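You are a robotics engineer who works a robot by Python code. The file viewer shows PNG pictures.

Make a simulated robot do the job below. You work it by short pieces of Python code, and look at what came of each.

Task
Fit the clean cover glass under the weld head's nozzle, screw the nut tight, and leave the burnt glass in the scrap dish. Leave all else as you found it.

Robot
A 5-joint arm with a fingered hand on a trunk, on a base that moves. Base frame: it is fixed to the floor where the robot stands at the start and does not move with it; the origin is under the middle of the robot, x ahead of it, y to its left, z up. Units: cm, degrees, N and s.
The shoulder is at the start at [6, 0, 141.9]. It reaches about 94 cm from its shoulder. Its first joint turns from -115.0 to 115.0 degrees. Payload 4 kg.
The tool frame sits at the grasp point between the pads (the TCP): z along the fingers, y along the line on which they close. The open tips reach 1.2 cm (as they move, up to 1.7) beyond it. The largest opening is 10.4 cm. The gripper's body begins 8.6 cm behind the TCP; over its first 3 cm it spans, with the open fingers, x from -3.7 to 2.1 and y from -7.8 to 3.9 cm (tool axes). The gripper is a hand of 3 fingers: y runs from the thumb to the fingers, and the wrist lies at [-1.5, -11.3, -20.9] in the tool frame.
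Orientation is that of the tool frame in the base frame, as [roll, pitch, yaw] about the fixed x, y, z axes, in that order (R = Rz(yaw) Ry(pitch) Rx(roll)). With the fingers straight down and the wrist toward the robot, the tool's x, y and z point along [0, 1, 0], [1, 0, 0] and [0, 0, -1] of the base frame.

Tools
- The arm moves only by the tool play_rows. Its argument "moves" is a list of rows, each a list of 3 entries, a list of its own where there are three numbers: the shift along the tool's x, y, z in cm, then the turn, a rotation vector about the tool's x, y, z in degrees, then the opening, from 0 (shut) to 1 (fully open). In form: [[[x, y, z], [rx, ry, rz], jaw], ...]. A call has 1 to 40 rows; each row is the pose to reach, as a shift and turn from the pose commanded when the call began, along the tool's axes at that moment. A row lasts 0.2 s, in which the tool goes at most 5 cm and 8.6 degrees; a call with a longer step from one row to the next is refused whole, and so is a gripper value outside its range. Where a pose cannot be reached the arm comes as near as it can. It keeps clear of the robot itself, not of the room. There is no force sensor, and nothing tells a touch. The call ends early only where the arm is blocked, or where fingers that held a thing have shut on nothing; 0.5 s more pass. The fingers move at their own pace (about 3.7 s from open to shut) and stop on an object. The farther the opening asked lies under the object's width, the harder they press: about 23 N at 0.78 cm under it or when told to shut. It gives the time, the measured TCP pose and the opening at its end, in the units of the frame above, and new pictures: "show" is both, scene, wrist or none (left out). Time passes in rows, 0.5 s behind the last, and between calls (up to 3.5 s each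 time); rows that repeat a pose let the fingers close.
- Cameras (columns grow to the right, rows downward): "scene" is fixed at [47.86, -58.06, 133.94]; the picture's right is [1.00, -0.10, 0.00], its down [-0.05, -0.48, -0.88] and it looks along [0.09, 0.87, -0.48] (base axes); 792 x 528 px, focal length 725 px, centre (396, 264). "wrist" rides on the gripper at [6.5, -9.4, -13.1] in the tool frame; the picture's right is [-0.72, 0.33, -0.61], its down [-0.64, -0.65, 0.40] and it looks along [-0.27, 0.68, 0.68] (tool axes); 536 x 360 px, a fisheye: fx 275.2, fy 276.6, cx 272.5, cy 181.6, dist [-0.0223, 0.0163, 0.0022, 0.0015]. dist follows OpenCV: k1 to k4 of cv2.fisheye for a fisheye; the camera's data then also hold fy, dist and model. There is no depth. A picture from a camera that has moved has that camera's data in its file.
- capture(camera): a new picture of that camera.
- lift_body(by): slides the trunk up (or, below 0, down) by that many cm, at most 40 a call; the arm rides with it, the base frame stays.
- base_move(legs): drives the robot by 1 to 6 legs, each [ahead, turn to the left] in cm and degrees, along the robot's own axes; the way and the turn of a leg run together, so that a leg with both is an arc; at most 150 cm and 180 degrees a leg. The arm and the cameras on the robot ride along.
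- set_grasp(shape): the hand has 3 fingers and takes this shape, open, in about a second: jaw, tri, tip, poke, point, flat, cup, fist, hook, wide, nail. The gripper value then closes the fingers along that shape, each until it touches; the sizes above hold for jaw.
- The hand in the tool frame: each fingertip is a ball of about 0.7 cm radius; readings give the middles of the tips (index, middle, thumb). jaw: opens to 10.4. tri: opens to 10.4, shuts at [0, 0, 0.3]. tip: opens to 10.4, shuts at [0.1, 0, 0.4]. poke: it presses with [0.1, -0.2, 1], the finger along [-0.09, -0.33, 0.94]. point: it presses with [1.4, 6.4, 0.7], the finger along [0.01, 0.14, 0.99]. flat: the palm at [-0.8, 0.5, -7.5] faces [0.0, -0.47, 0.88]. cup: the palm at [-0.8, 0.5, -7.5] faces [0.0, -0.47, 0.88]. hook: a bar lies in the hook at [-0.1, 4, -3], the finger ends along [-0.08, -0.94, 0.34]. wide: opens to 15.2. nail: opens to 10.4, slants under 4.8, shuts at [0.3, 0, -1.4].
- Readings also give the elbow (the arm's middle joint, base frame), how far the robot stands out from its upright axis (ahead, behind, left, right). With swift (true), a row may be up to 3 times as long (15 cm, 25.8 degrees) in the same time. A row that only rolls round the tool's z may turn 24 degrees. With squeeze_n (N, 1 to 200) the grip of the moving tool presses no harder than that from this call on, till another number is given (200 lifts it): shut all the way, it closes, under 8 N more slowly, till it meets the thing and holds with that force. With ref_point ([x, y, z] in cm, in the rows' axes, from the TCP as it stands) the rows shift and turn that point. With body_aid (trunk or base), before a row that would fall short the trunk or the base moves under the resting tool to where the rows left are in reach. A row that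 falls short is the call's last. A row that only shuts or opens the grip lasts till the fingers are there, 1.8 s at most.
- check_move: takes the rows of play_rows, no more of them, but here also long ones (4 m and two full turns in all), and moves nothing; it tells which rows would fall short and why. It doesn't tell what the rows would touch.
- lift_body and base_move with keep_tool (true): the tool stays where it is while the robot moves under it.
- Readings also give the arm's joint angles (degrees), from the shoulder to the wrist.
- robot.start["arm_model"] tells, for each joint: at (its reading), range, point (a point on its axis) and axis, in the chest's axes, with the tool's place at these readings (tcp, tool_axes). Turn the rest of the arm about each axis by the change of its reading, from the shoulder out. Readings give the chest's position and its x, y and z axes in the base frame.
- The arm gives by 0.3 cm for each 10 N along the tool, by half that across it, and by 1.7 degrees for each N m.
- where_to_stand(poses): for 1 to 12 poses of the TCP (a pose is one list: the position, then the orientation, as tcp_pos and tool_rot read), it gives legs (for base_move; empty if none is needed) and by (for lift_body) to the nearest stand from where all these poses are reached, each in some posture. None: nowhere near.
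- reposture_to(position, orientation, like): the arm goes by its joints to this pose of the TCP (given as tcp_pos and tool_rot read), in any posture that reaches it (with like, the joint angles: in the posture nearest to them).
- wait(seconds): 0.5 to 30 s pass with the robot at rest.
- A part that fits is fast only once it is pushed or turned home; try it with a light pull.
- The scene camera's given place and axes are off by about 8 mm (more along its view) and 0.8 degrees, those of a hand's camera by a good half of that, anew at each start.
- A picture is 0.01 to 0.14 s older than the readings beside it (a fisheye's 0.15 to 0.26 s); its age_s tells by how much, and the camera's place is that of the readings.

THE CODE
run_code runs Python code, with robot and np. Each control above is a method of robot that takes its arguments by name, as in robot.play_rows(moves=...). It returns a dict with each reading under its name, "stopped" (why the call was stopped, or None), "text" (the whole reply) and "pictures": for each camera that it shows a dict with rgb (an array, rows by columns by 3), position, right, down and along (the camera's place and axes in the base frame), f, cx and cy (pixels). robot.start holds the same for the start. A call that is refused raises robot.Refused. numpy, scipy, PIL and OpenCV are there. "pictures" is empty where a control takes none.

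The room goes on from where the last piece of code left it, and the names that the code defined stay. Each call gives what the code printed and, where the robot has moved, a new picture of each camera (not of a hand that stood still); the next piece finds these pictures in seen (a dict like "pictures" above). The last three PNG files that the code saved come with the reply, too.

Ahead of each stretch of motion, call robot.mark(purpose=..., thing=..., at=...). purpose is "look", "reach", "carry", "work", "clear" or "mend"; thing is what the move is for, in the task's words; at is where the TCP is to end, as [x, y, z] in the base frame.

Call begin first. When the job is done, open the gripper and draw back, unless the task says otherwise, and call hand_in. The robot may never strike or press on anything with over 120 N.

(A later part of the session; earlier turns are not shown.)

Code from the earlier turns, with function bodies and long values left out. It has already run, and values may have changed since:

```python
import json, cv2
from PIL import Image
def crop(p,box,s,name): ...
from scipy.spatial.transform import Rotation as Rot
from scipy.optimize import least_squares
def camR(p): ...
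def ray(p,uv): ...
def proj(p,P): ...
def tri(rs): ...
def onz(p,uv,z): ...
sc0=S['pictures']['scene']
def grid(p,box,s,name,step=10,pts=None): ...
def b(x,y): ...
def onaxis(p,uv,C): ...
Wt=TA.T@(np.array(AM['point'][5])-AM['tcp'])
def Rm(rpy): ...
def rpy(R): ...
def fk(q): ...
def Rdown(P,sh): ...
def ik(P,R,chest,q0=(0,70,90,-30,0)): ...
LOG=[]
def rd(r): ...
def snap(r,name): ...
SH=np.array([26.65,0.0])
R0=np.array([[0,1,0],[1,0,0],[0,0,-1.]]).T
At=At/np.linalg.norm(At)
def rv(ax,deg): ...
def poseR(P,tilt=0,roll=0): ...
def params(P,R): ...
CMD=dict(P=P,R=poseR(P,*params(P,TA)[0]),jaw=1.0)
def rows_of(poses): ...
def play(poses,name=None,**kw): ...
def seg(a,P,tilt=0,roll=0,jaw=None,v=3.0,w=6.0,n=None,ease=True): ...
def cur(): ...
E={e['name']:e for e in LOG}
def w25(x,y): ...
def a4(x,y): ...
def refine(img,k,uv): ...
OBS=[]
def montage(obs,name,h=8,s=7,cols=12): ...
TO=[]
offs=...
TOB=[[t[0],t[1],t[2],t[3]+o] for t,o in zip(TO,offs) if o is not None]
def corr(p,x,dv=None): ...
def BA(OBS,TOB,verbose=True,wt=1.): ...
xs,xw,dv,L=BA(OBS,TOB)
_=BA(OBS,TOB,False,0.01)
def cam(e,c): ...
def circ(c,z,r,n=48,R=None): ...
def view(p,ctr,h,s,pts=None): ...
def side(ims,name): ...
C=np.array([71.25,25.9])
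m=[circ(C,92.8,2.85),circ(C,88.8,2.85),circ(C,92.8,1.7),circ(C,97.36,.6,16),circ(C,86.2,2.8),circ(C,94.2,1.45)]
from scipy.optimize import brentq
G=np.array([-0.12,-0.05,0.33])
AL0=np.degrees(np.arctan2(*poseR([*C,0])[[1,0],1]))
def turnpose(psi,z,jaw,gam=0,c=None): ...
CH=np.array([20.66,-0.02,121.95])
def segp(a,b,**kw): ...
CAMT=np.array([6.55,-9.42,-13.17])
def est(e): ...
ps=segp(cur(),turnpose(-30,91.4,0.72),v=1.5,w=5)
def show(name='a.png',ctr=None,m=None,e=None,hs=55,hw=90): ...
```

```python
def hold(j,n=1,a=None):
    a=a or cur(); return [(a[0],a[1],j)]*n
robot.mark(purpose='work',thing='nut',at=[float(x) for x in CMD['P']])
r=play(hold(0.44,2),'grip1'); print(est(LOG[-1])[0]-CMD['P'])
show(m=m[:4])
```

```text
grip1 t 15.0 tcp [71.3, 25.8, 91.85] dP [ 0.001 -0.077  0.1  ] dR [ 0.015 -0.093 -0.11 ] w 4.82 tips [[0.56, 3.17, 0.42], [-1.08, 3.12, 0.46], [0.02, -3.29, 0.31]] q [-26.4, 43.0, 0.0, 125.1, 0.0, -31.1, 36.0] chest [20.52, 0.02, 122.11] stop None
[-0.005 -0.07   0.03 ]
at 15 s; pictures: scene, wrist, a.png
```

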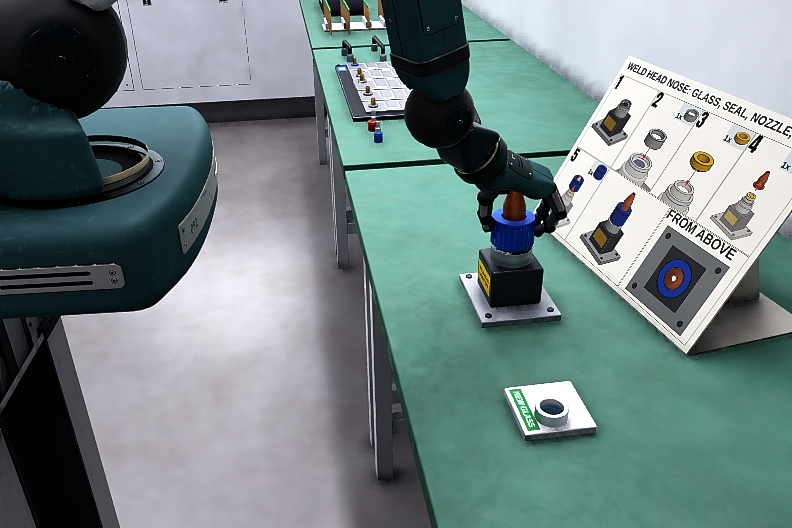

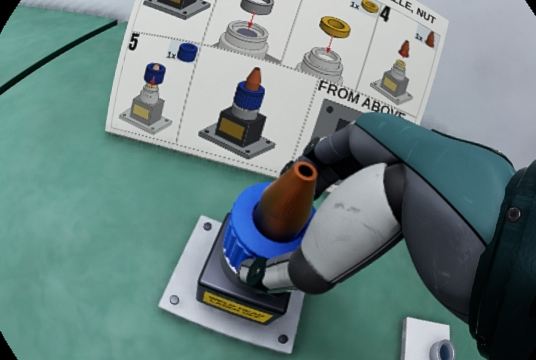

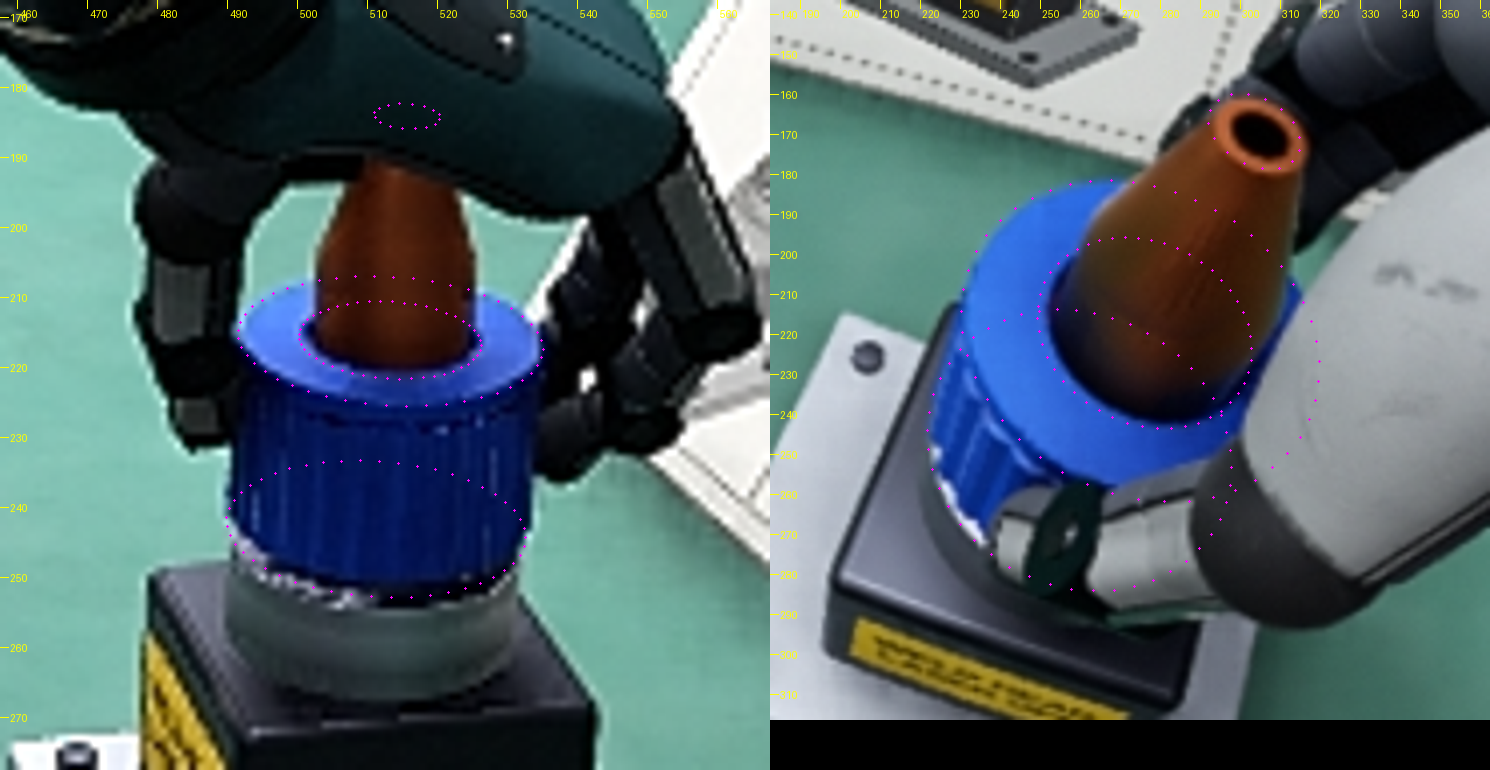

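```python
def stroke(p0,p1,z0,z1,jaw,step=5.0):
    n=int(np.ceil(abs(p1-p0)/step-1e-9)); return [turnpose(p0+(p1-p0)*i/n,z0+(z1-z0)*i/n,jaw) for i in range(1,n+1)]
robot.mark(purpose='work',thing='nut',at=[float(x) for x in turnpose(30,91.4,0)[0]])
r=play(hold(0.3,2)+stroke(-30,-8,91.4,91.42,0.3),'s1a'); print(est(LOG[-1])[0]-CMD['P'])
show(m=m[:4])
def unwrap(e,c,r=2.87,z0=88.3,z1=93.8,a0=120,a1=330):
    p=cam(e,c); a=np.radians(np.arange(a0,a1,.2)); z=np.arange(z1,z0,-.04); A,Z=np.meshgrid(a,z)
    uv=proj(p,np.c_[C[0]+r*np.cos(A.ravel()),C[1]+r*np.sin(A.ravel()),Z.ravel()]).astype(np.float32)
    return cv2.remap(p['rgb'],uv[:,0].reshape(A.shape),uv[:,1].reshape(A.shape),cv2.INTER_CUBIC)
def unw(names,name='b.png'):
    Image.fromarray(np.clip(np.vstack([unwrap(n,c) for c in ('scene','wrist') for n in names])*1.6,0,255).astype(np.uint8)).save(name)
unw(['atnut','grip1','s1a'])
```

```text
s1a t 17.0 tcp [71.15, 25.96, 91.88] dP [-0.116 -0.039  0.12 ] dR [ 0.122  0.045 -0.369] w 4.45 tips [[0.49, 3.1, 0.4], [-1.2, 3.11, 0.37], [0.13, -3.16, 0.35]] q [-27.9, 41.3, 0.0, 120.5, 0.0, -19.3, 9.7] chest [20.5, 0.03, 122.11] stop None
[-0.016 -0.028  0.081]
at 17 s; pictures: scene, wrist, a.png, b.png
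```

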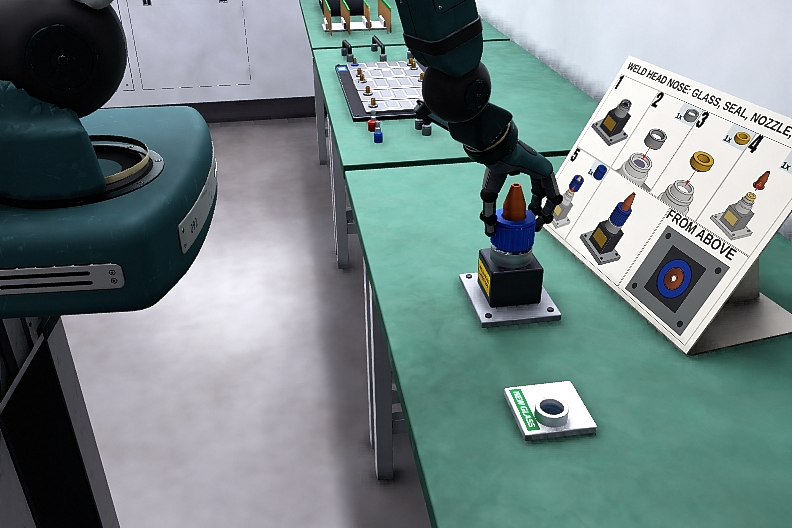

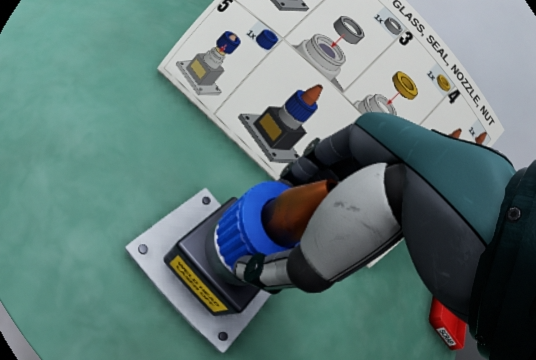

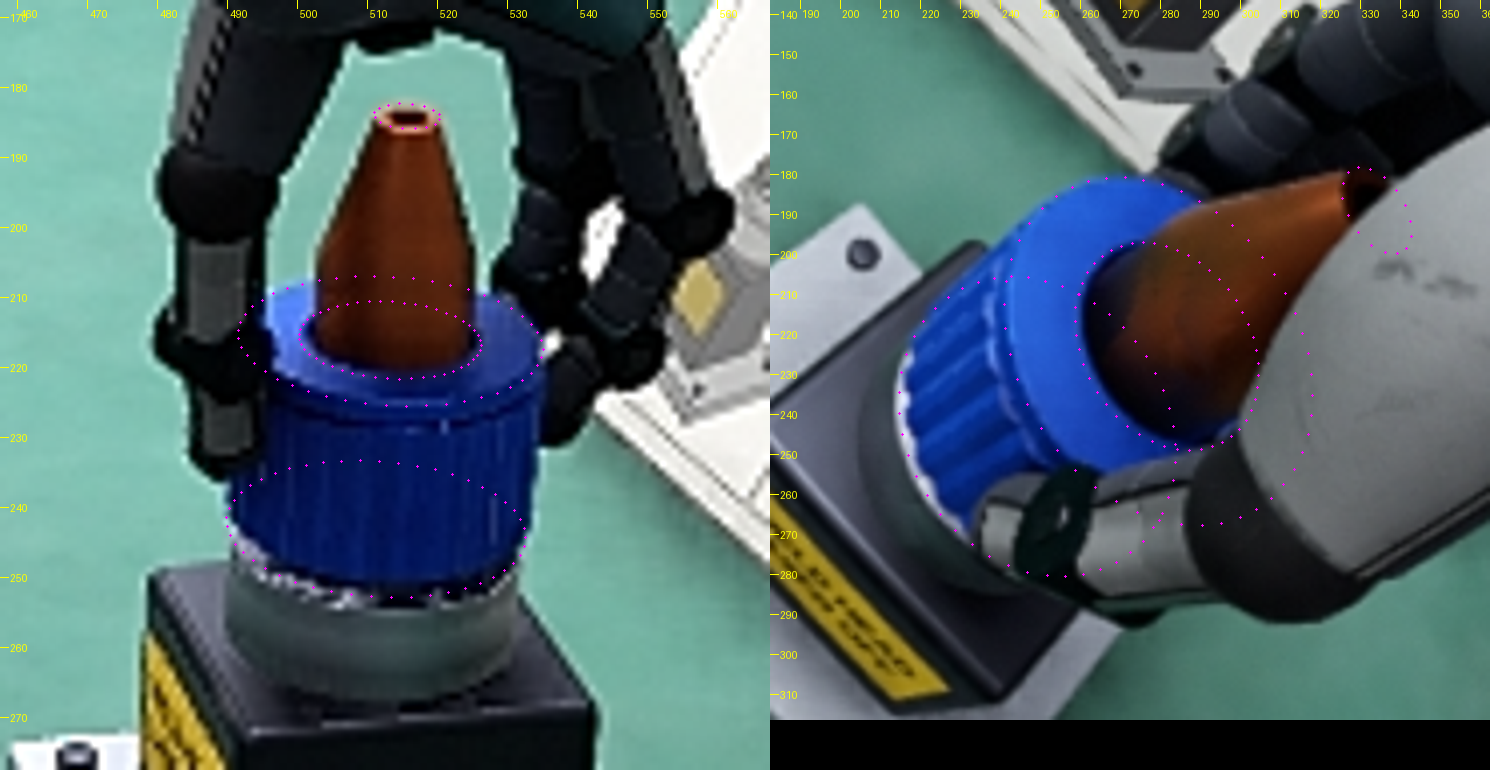

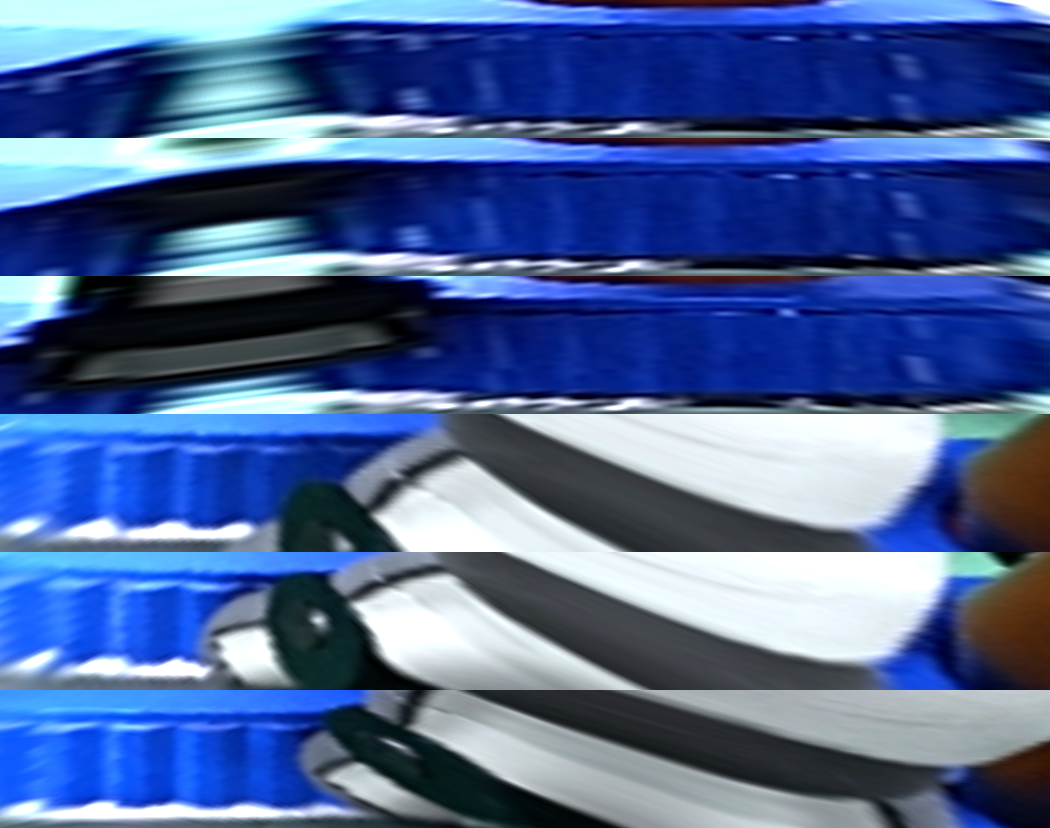

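```python
def nutm(n):
    u=unwrap(n,'scene',a0=222,a1=294).astype(float); z=np.arange(93.8,88.3,-.04); a=np.arange(222,294,.2)
    prof=u[(z<91.8)&(z>89.7)].sum(2).mean(0); prof-=np.polyval(np.polyfit(a-258,prof,2),a-258)
    out=[]
    for N in (30,):
        c=(prof*np.hanning(len(a))*np.exp(1j*np.radians(a*N))).sum(); out.append((round(np.degrees(np.angle(c))/N%(360/N),1),round(abs(c)/len(a),2)))
    u=unwrap(n,'scene',a0=250,a1=300,z0=88.0).astype(float); z=np.arange(93.8,88.0,-.04)
    bl=(u[:,:,2]-u[:,:,0]).mean(1); ref=bl[(z<90.6)&(z>89.9)].mean(); k=z<=89.9
    zb=89.9-np.clip(bl[k]/ref,0,1.2).sum()*.04
    g=u[:,:,1].mean(1); dg=-np.gradient(g); k=(z>92.3); i=np.argmax(dg*k); sl=slice(max(i-3,0),i+4); zt_=(z[sl]*dg[sl]).sum()/dg[sl].sum()
    return n if isinstance(n,str) else n['name'],'phase',[tuple(map(float,o)) for o in out],'zbot %.3f ztop %.3f'%(zb,zt_)
u=unwrap('lowered','scene',a0=200,a1=310).astype(float)[50:100].sum(2).mean(0); a=np.arange(200,310,.2); u-=np.polyval(np.polyfit(a-255,u,2),a-255)
print([(N,round(abs((u*np.hanning(len(a))*np.exp(1j*np.radians(a*N))).sum()))) for N in range(20,40,2)])
r=play(stroke(-8,30,91.42,91.45,0.3),'s1b'); print(est(LOG[-1])[0]-CMD['P'])
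for n in ['start','lowered','atnut','grip1','s1a','s1b']: print(nutm(n))
show(m=m[:4]); unw(['grip1','s1a','s1b'])
```

```text
[(20, 504), (22, 1168), (24, 1732), (26, 1655), (28, 894), (30, 166), (32, 124), (34, 50), (36, 32), (38, 118)]
s1b t 19.0 tcp [70.92, 25.91, 91.86] dP [-0.153 -0.157  0.152] dR [ 0.382  0.091 -0.154] w 4.32 tips [[0.7, 3.02, 0.47], [-1.03, 3.1, 0.51], [-0.11, -3.31, 0.32]] q [-31.5, 41.7, 0.0, 123.1, 0.0, -27.3, -34.5] chest [20.5, -0.01, 122.11] stop None
[-0.172  0.017  0.052]
('start', 'phase', [(9.1, 1.58)], 'zbot 88.913 ztop 92.834')
('lowered', 'phase', [(8.6, 1.44)], 'zbot 88.904 ztop 92.832')
('atnut', 'phase', [(8.4, 0.87)], 'zbot 88.901 ztop 92.854')
('grip1', 'phase', [(8.2, 1.01)], 'zbot 88.912 ztop 92.856')
('s1a', 'phase', [(10.5, 0.9)], 'zbot 88.881 ztop 92.768')
('s1b', 'phase', [(10.9, 1.12)], 'zbot 88.890 ztop 92.878')
at 19 s; pictures: scene, wrist, a.png, b.png
```

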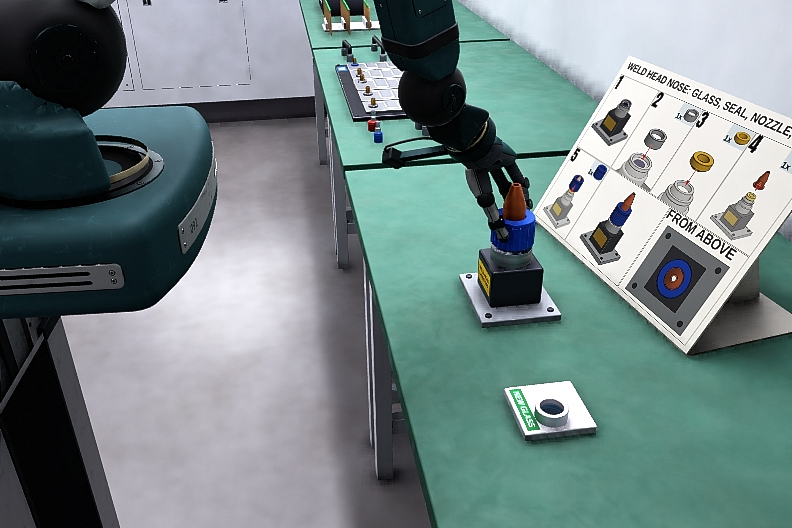

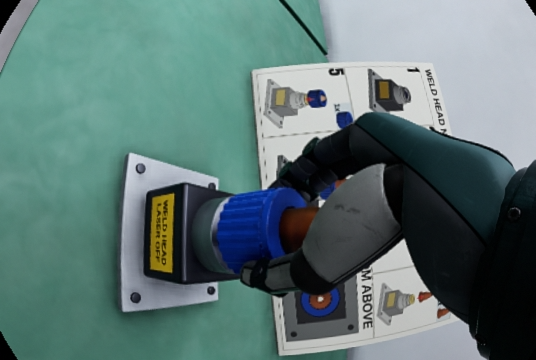

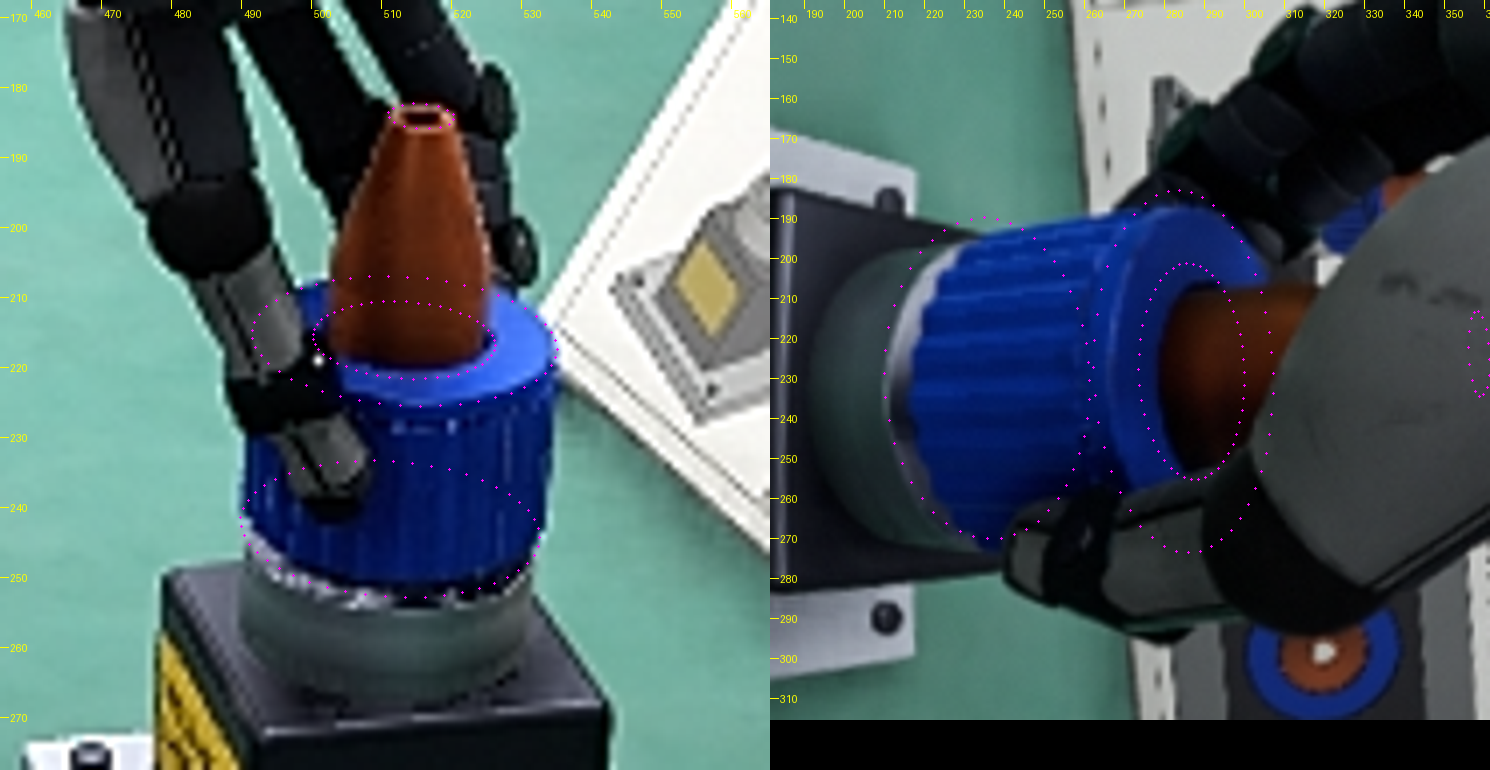

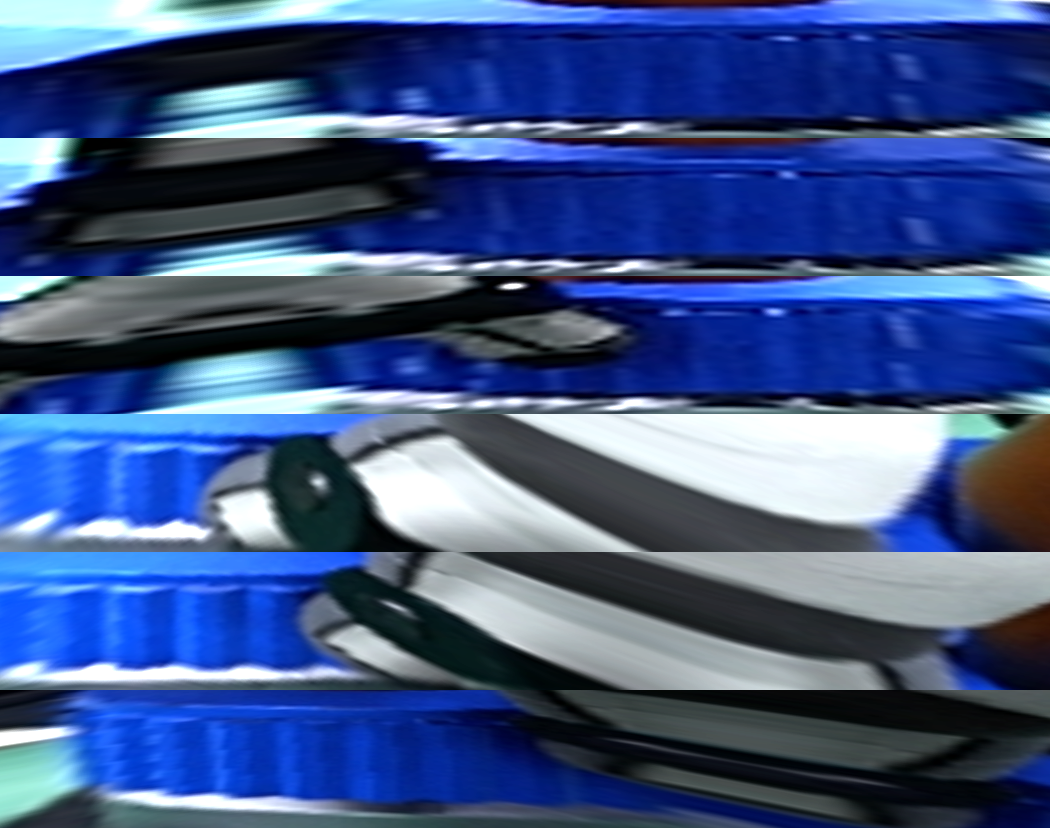

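```python
def phase(n,a0=252,a1=312,c='scene'):
    u=unwrap(n,c,a0=a0,a1=a1).astype(float); z=np.arange(93.8,88.3,-.04); a=np.arange(a0,a1,.2); am=a.mean()
    prof=u[(z<91.8)&(z>89.7)].sum(2).mean(0); prof-=np.polyval(np.polyfit(a-am,prof,2),a-am)
    c=(prof*np.hanning(len(a))*np.exp(1j*np.radians(a*24))).sum(); return round(float(np.degrees(np.angle(c))/24%15),1),round(float(abs(c))/len(a),2)
OPEN=0.62; SHUT=0.3
robot.mark(purpose='work',thing='nut',at=[float(x) for x in turnpose(34,91.4,0)[0]])
r=play(hold(OPEN,1)+stroke(30,-33,91.45,91.35,OPEN,step=5.3)+hold(SHUT,2,turnpose(-33,91.35,0))+stroke(-33,34,91.35,91.42,SHUT,step=5.2),'s2')
for n in ['start','lowered','atnut','grip1','s1a','s1b','s2']: print(nutm(n)[3],n,phase(n))
show(m=m[:4]); unw(['grip1','s1b','s2'])
```

```text
s2 t 26.6 tcp [70.89, 25.88, 91.81] dP [-0.156 -0.182  0.149] dR [ 0.213  0.021 -0.18 ] w 4.46 tips [[0.67, 2.98, 0.31], [-1.11, 3.03, 0.43], [0.08, -3.25, 0.33]] q [-31.8, 42.1, 0.0, 124.2, 0.0, -30.9, -39.6] chest [20.48, -0.01, 122.11] stop None
zbot 88.913 ztop 92.834 start (5.4, 2.27)
zbot 88.904 ztop 92.832 lowered (4.8, 1.87)
zbot 88.901 ztop 92.854 atnut (3.6, 1.48)
zbot 88.912 ztop 92.856 grip1 (3.6, 1.64)
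zbot 88.881 ztop 92.768 s1a (7.3, 1.43)
zbot 88.890 ztop 92.878 s1b (5.1, 2.16)
zbot 88.928 ztop 92.934 s2 (8.8, 2.27)
at 27 s; pictures: scene, wrist, a.png, b.png
```

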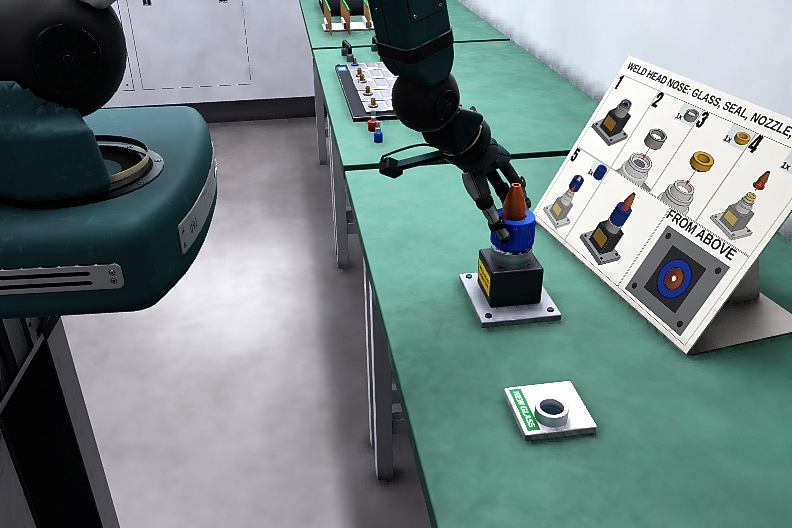

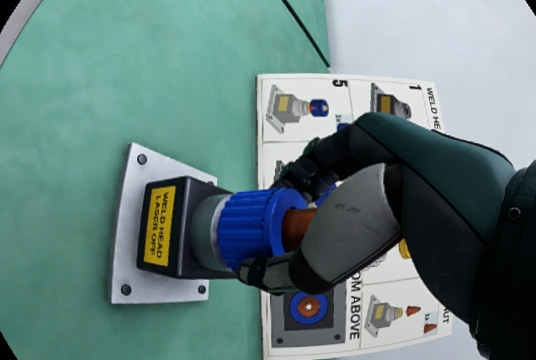

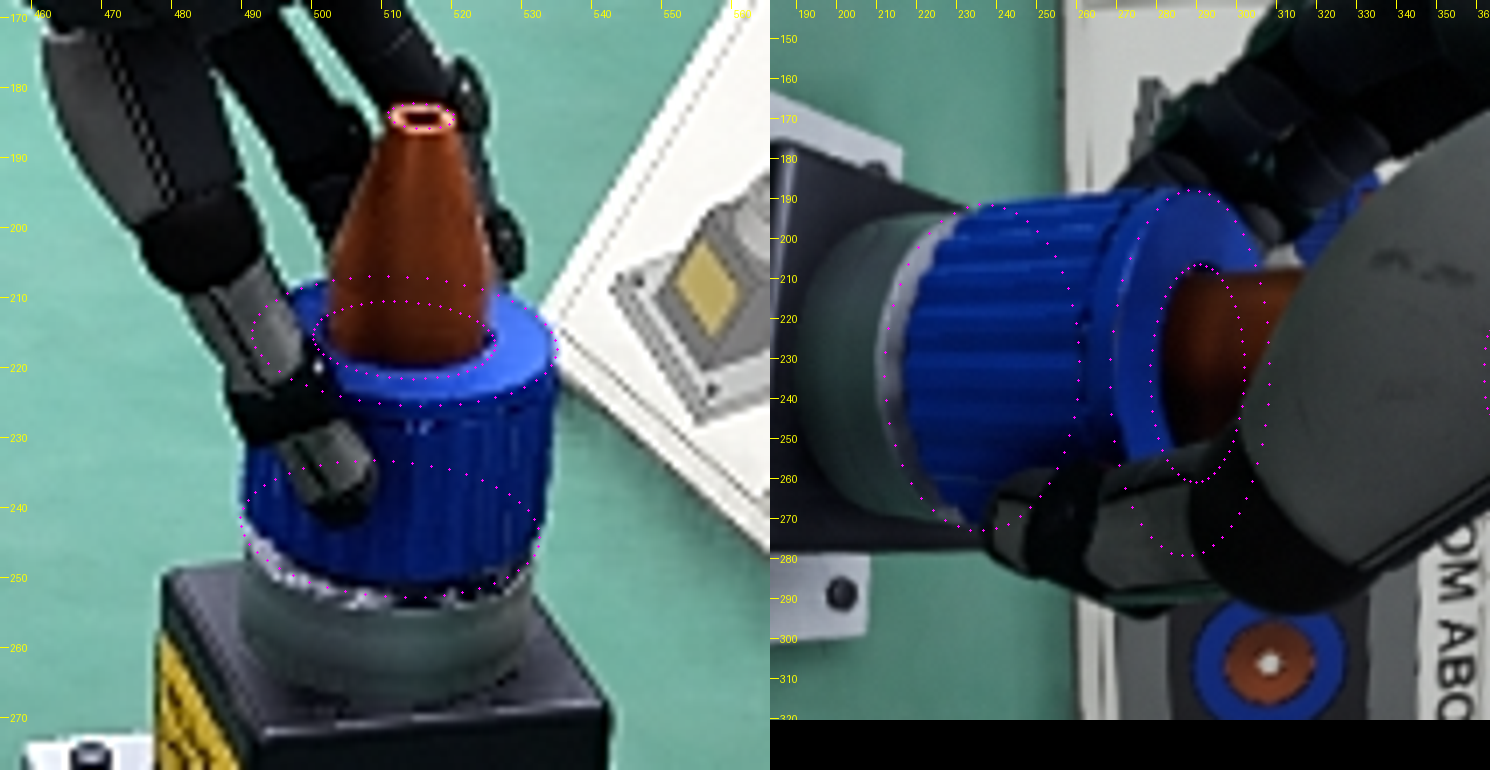

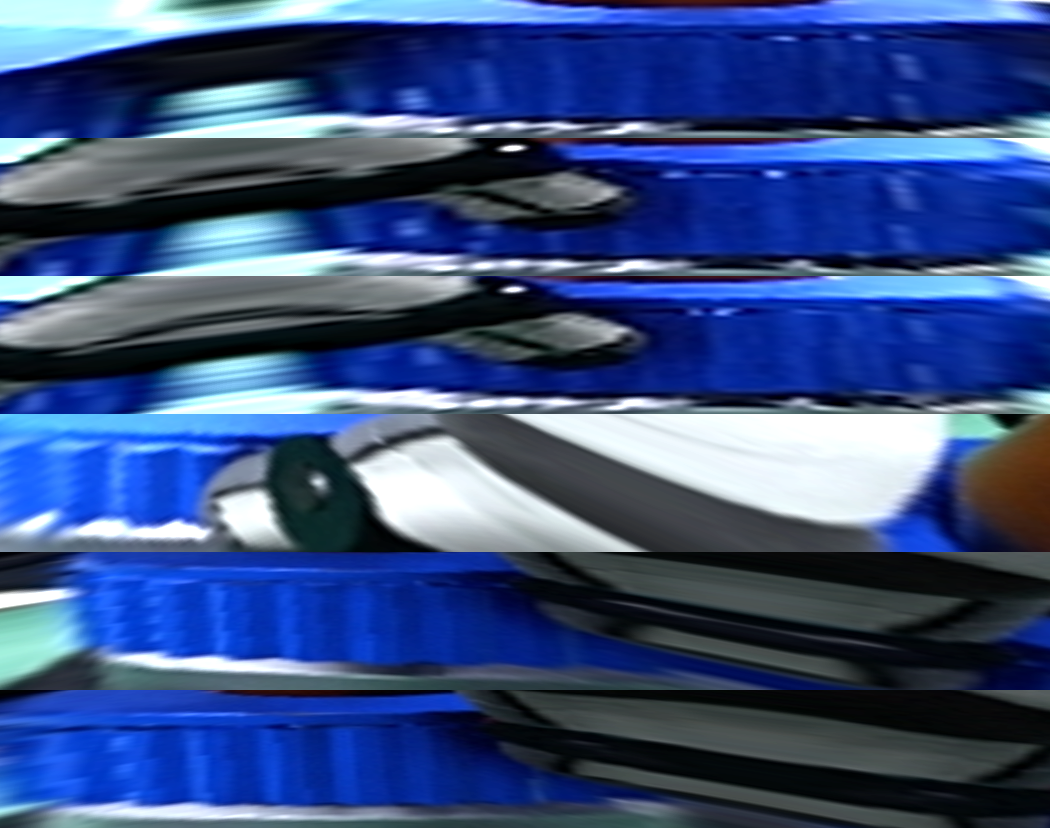

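```python
r=play(hold(OPEN,1)+stroke(34,-33,91.42,91.4,OPEN,step=5.2)+hold(SHUT,2,turnpose(-33,91.4,0))+stroke(-33,34,91.4,91.48,SHUT,step=5.2),'s3',squeeze_n=12)
for n in ['s2','s3']: print(nutm(n)[3],n,phase(n))
show(m=m[:4])
```

```text
s3 t 34.4 tcp [71.07, 25.99, 91.77] dP [ 0.024 -0.072  0.049] dR [ 0.073 -0.245  0.021] w 4.81 tips [[0.58, 3.16, 0.39], [-1.07, 3.25, 0.44], [0.05, -3.29, 0.31]] q [-31.7, 42.0, 0.0, 124.3, 0.0, -30.9, -40.0] chest [20.46, 0.03, 122.11] stop None
zbot 88.928 ztop 92.934 s2 (8.8, 2.27)
zbot 88.925 ztop 92.963 s3 (11.0, 2.34)
at 34 s; pictures: scene, wrist, a.png
```

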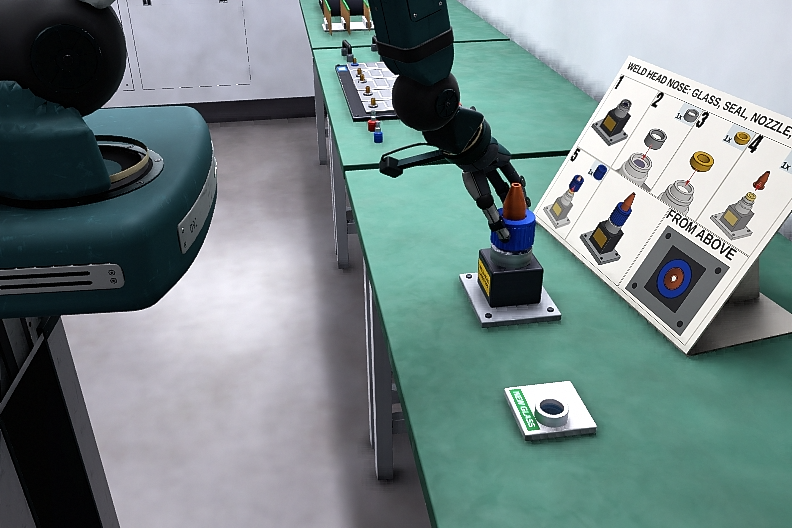

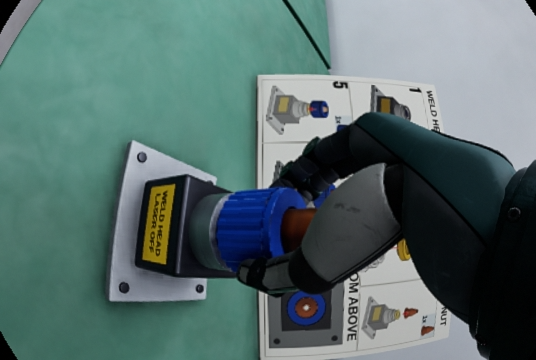

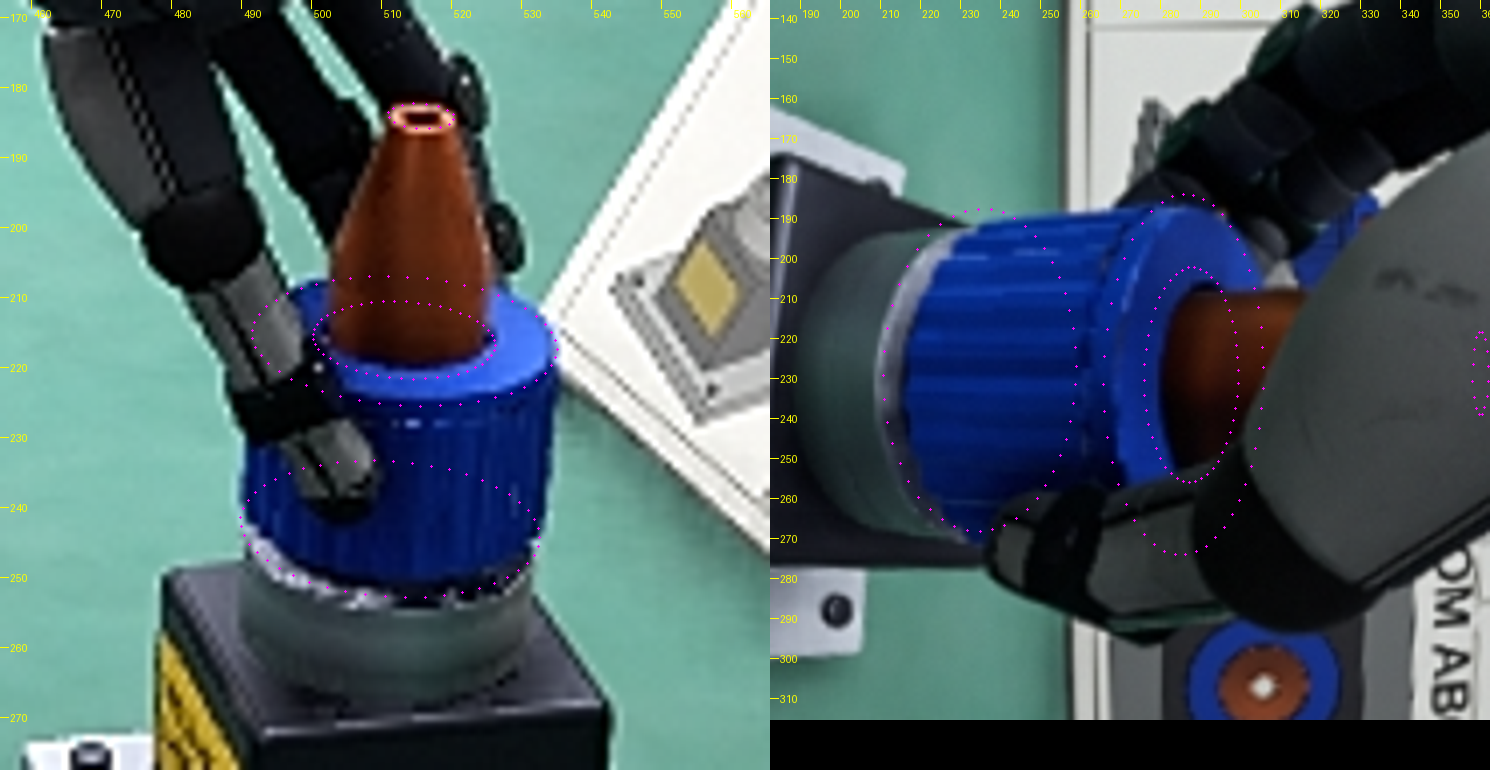

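```python
def zz(n):
    s=nutm(n)[3].split(); return float(s[1]),float(s[3])
prev=zz('s3')
r=play(hold(OPEN,1)+stroke(34,-33,91.48,91.4,OPEN,step=5.2)+hold(SHUT,2,turnpose(-33,91.4,0))+stroke(-33,0,91.4,91.5,SHUT,step=5.2),'s4a')
z=zz('s4a'); print(z,phase('s4a'))
if z[0]-prev[0]<.1:
    r=play(stroke(0,34,91.5,91.55,SHUT,step=5.2),'s4b'); print(zz('s4b'),phase('s4b'))
show(m=m[:4])
```

```text
s4a t 41.0 tcp [71.25, 25.9, 91.71] dP [ 0.013 -0.129 -0.12 ] dR [ 0.008  0.005 -0.169] w 4.82 tips [[0.59, 3.23, 0.42], [-1.27, 3.07, 0.32], [0.05, -3.29, 0.31]] q [-28.5, 41.2, 0.0, 119.8, 0.0, -18.0, 0.2] chest [20.54, -0.01, 122.11] stop None
(88.984, 92.497) (14.2, 2.03)
s4b t 42.7 tcp [71.02, 26.0, 91.88] dP [-0.026 -0.062  0.089] dR [-0.085 -0.162 -0.069] w 4.82 tips [[0.71, 2.99, 0.38], [-1.27, 3.07, 0.32], [0.05, -3.29, 0.31]] q [-31.7, 41.9, 0.0, 124.2, 0.0, -30.7, -40.0] chest [20.55, -0.01, 122.11] stop None
(88.937, 92.968) (4.4, 2.06)
at 43 s; pictures: scene, wrist, a.png
```

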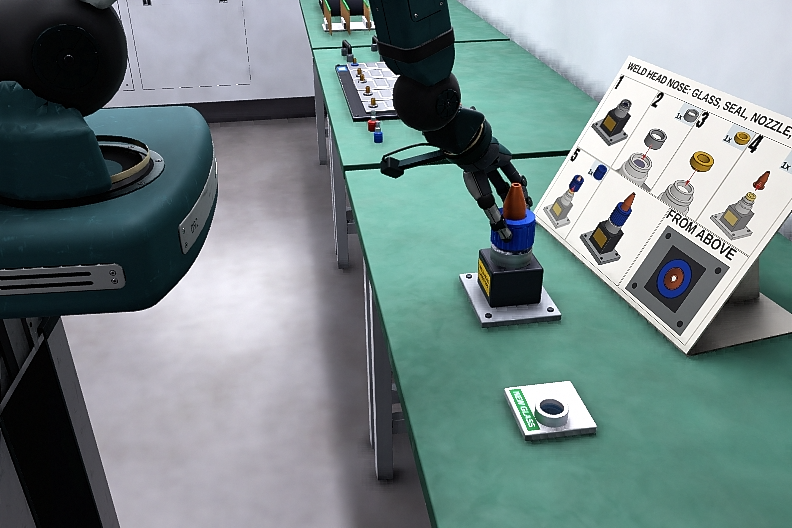

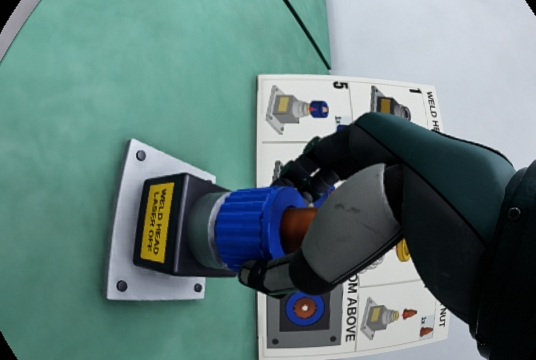

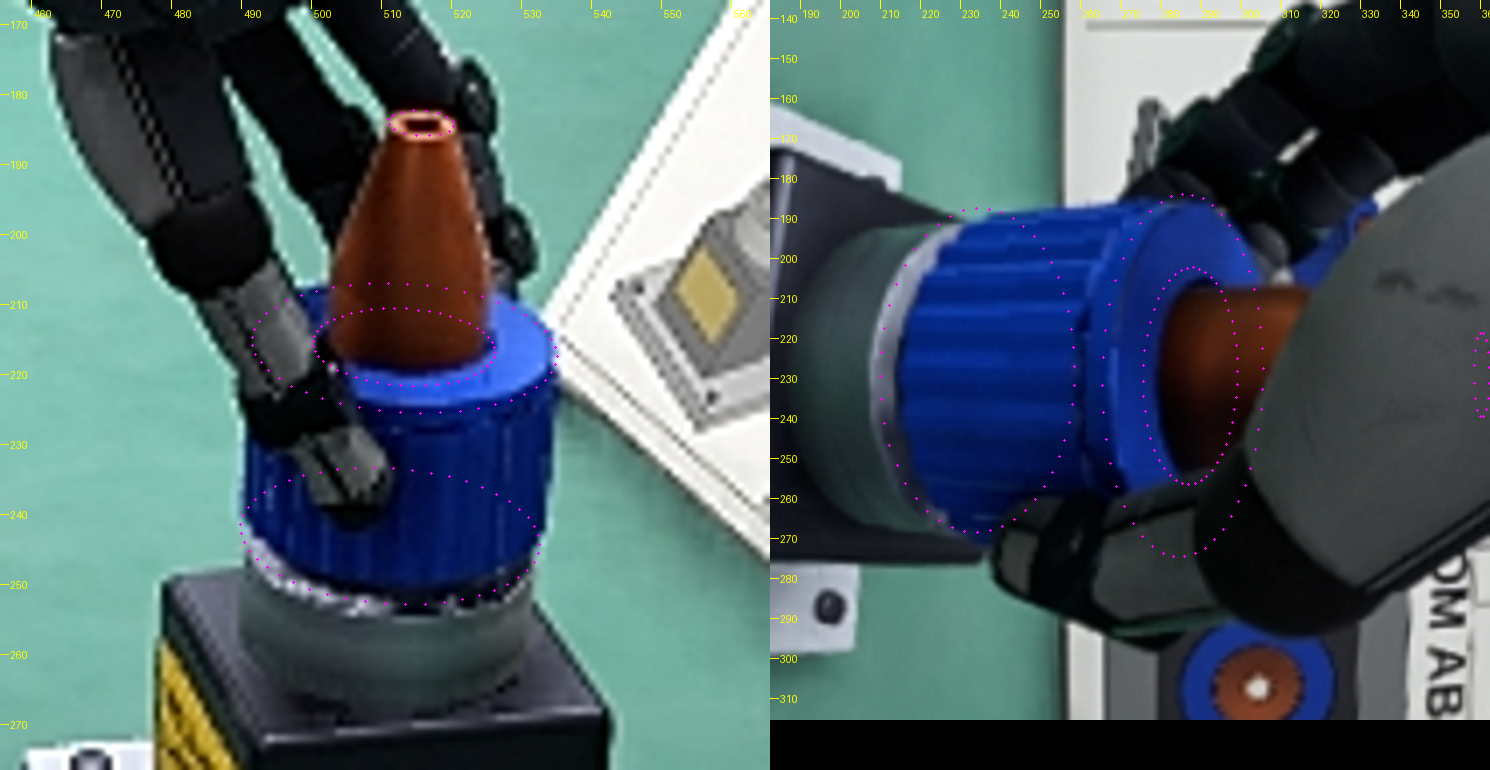

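```python
r=play(hold(OPEN,1)+stroke(34,-33,91.55,91.4,OPEN,step=5.2)+hold(SHUT,2,turnpose(-33,91.4,0))+stroke(-33,0,91.4,91.6,SHUT,step=5.2),'s5a')
print(zz('s5a'),phase('s5a'))
show(m=m[:4]); show('b.png',m=m[:4],e=[e for e in LOG if e['name']=='s4a'][0])
```

```text
s5a t 49.2 tcp [71.19, 25.89, 91.86] dP [-0.047 -0.139 -0.07 ] dR [ 0.049  0.14  -0.169] w 4.81 tips [[0.71, 2.99, 0.38], [-1.16, 3.13, 0.4], [0.05, -3.29, 0.31]] q [-28.5, 41.1, 0.0, 119.8, 0.0, -17.7, 0.1] chest [20.53, 0.0, 122.11] stop None
(89.013, 92.596) (6.5, 1.44)
at 49 s; pictures: scene, wrist, a.png, b.png
```

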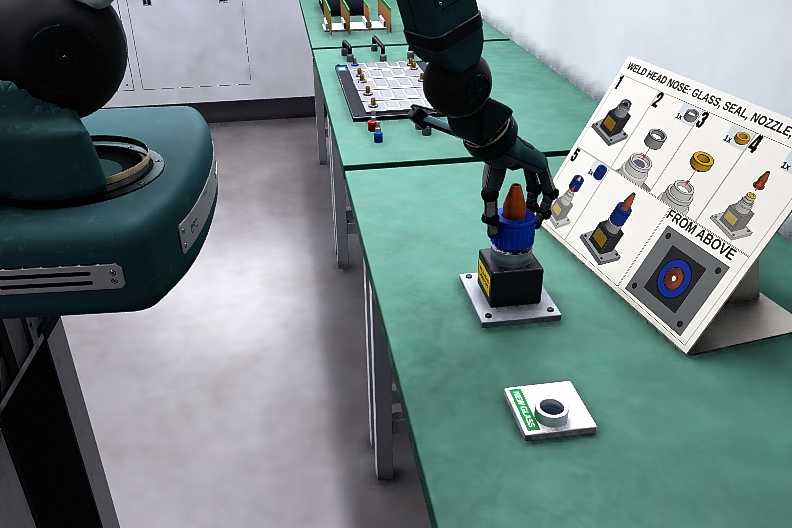

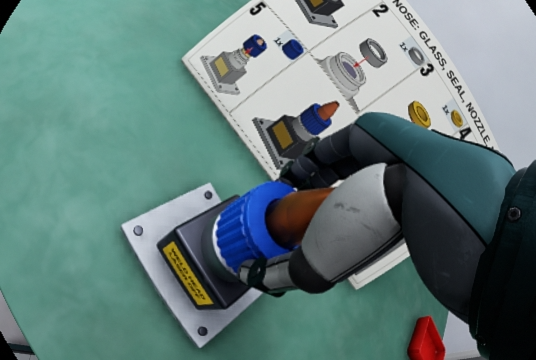

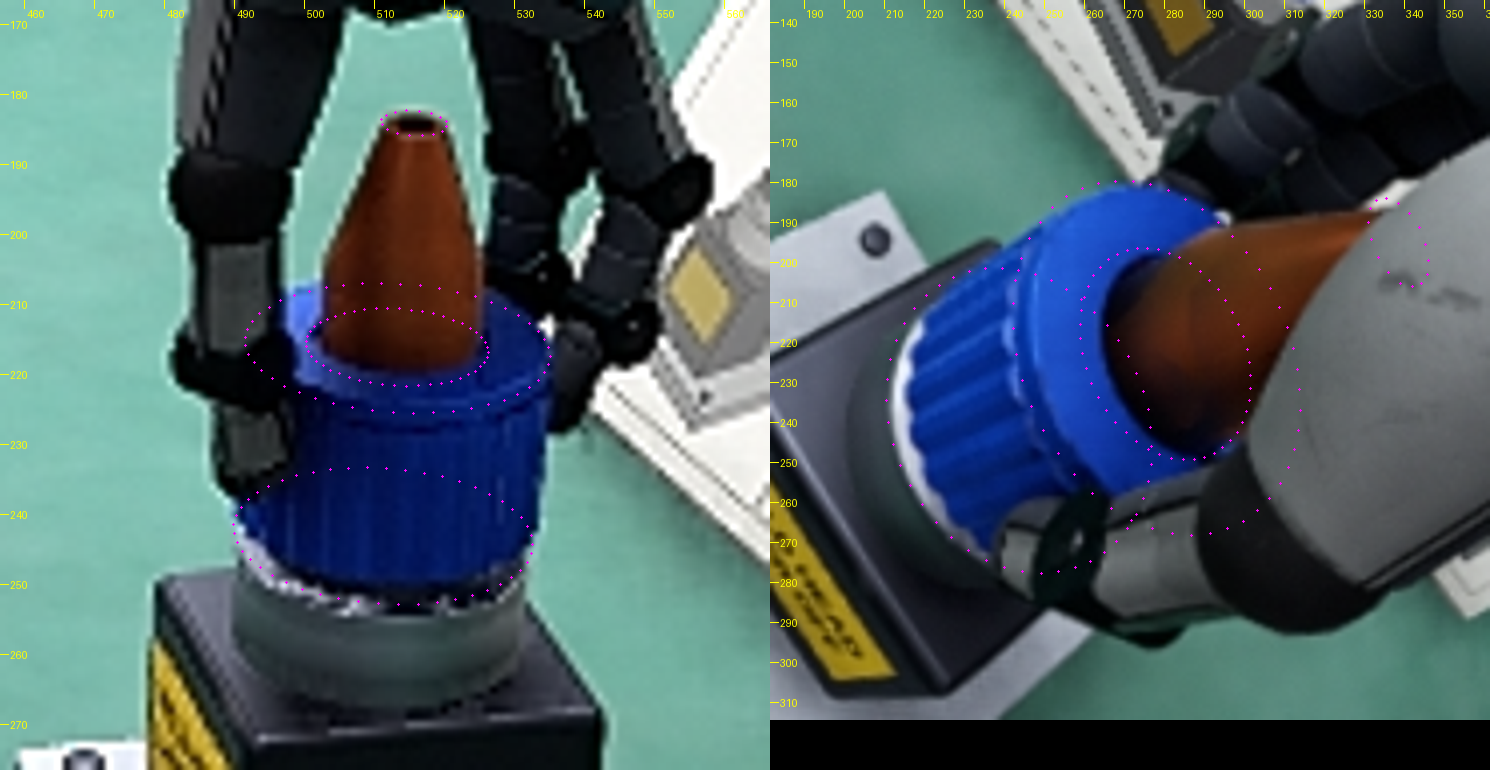

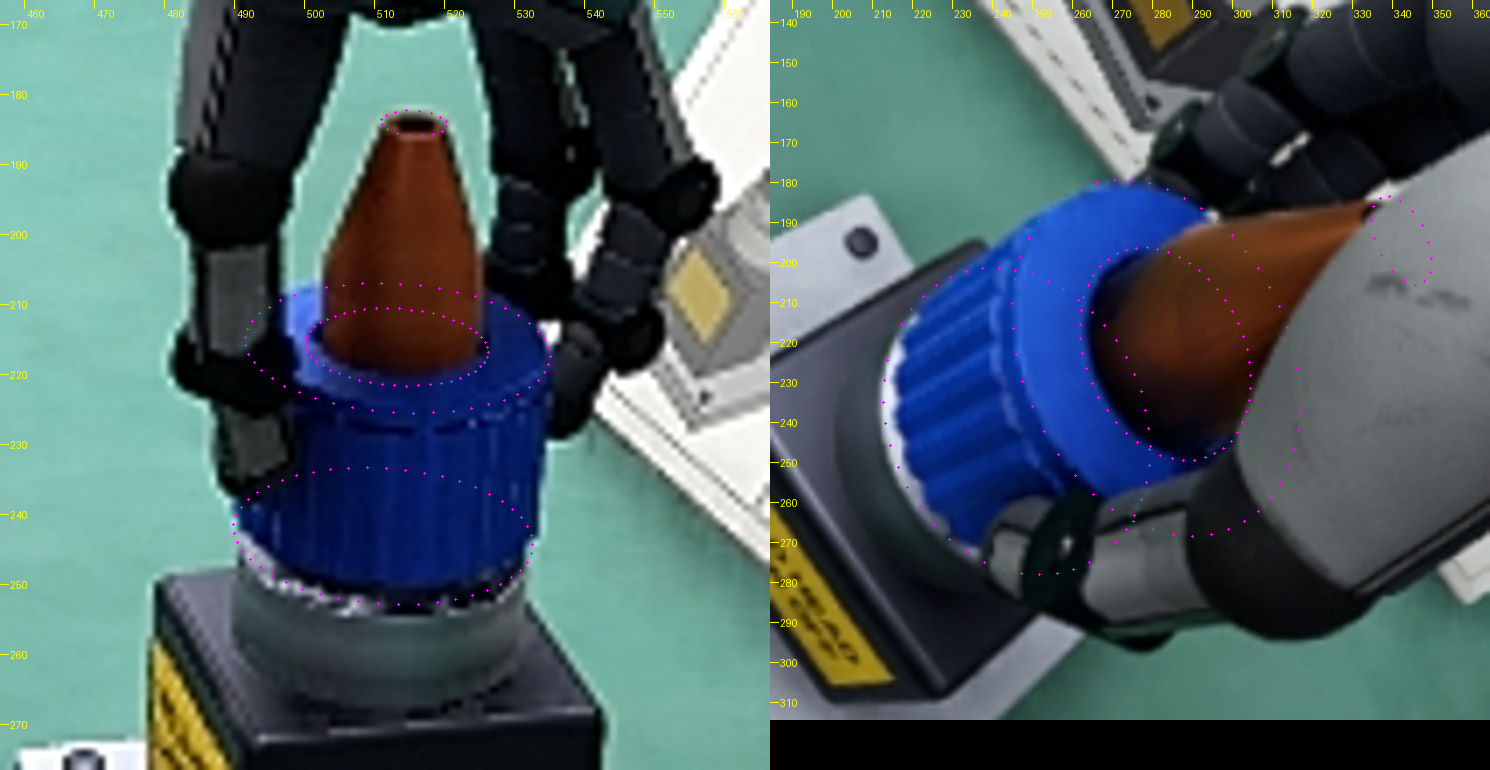

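```python
r=play(stroke(0,34,91.6,91.75,SHUT,step=5.2),'s5b'); print(zz('s5b'),phase('s5b'))
show(m=m[:4])
```

```text
s5b t 51.0 tcp [70.96, 26.0, 91.99] dP [-0.086 -0.062 -0.001] dR [ 0.166 -0.068 -0.18 ] w 4.76 tips [[0.71, 2.99, 0.38], [-1.2, 3.09, 0.39], [0.05, -3.29, 0.31]] q [-31.6, 41.7, 0.0, 124.4, 0.0, -30.7, -39.9] chest [20.55, 0.0, 122.11] stop None
(88.988, 92.991) (9.3, 2.02)
at 51 s; pictures: scene, wrist, a.png
```

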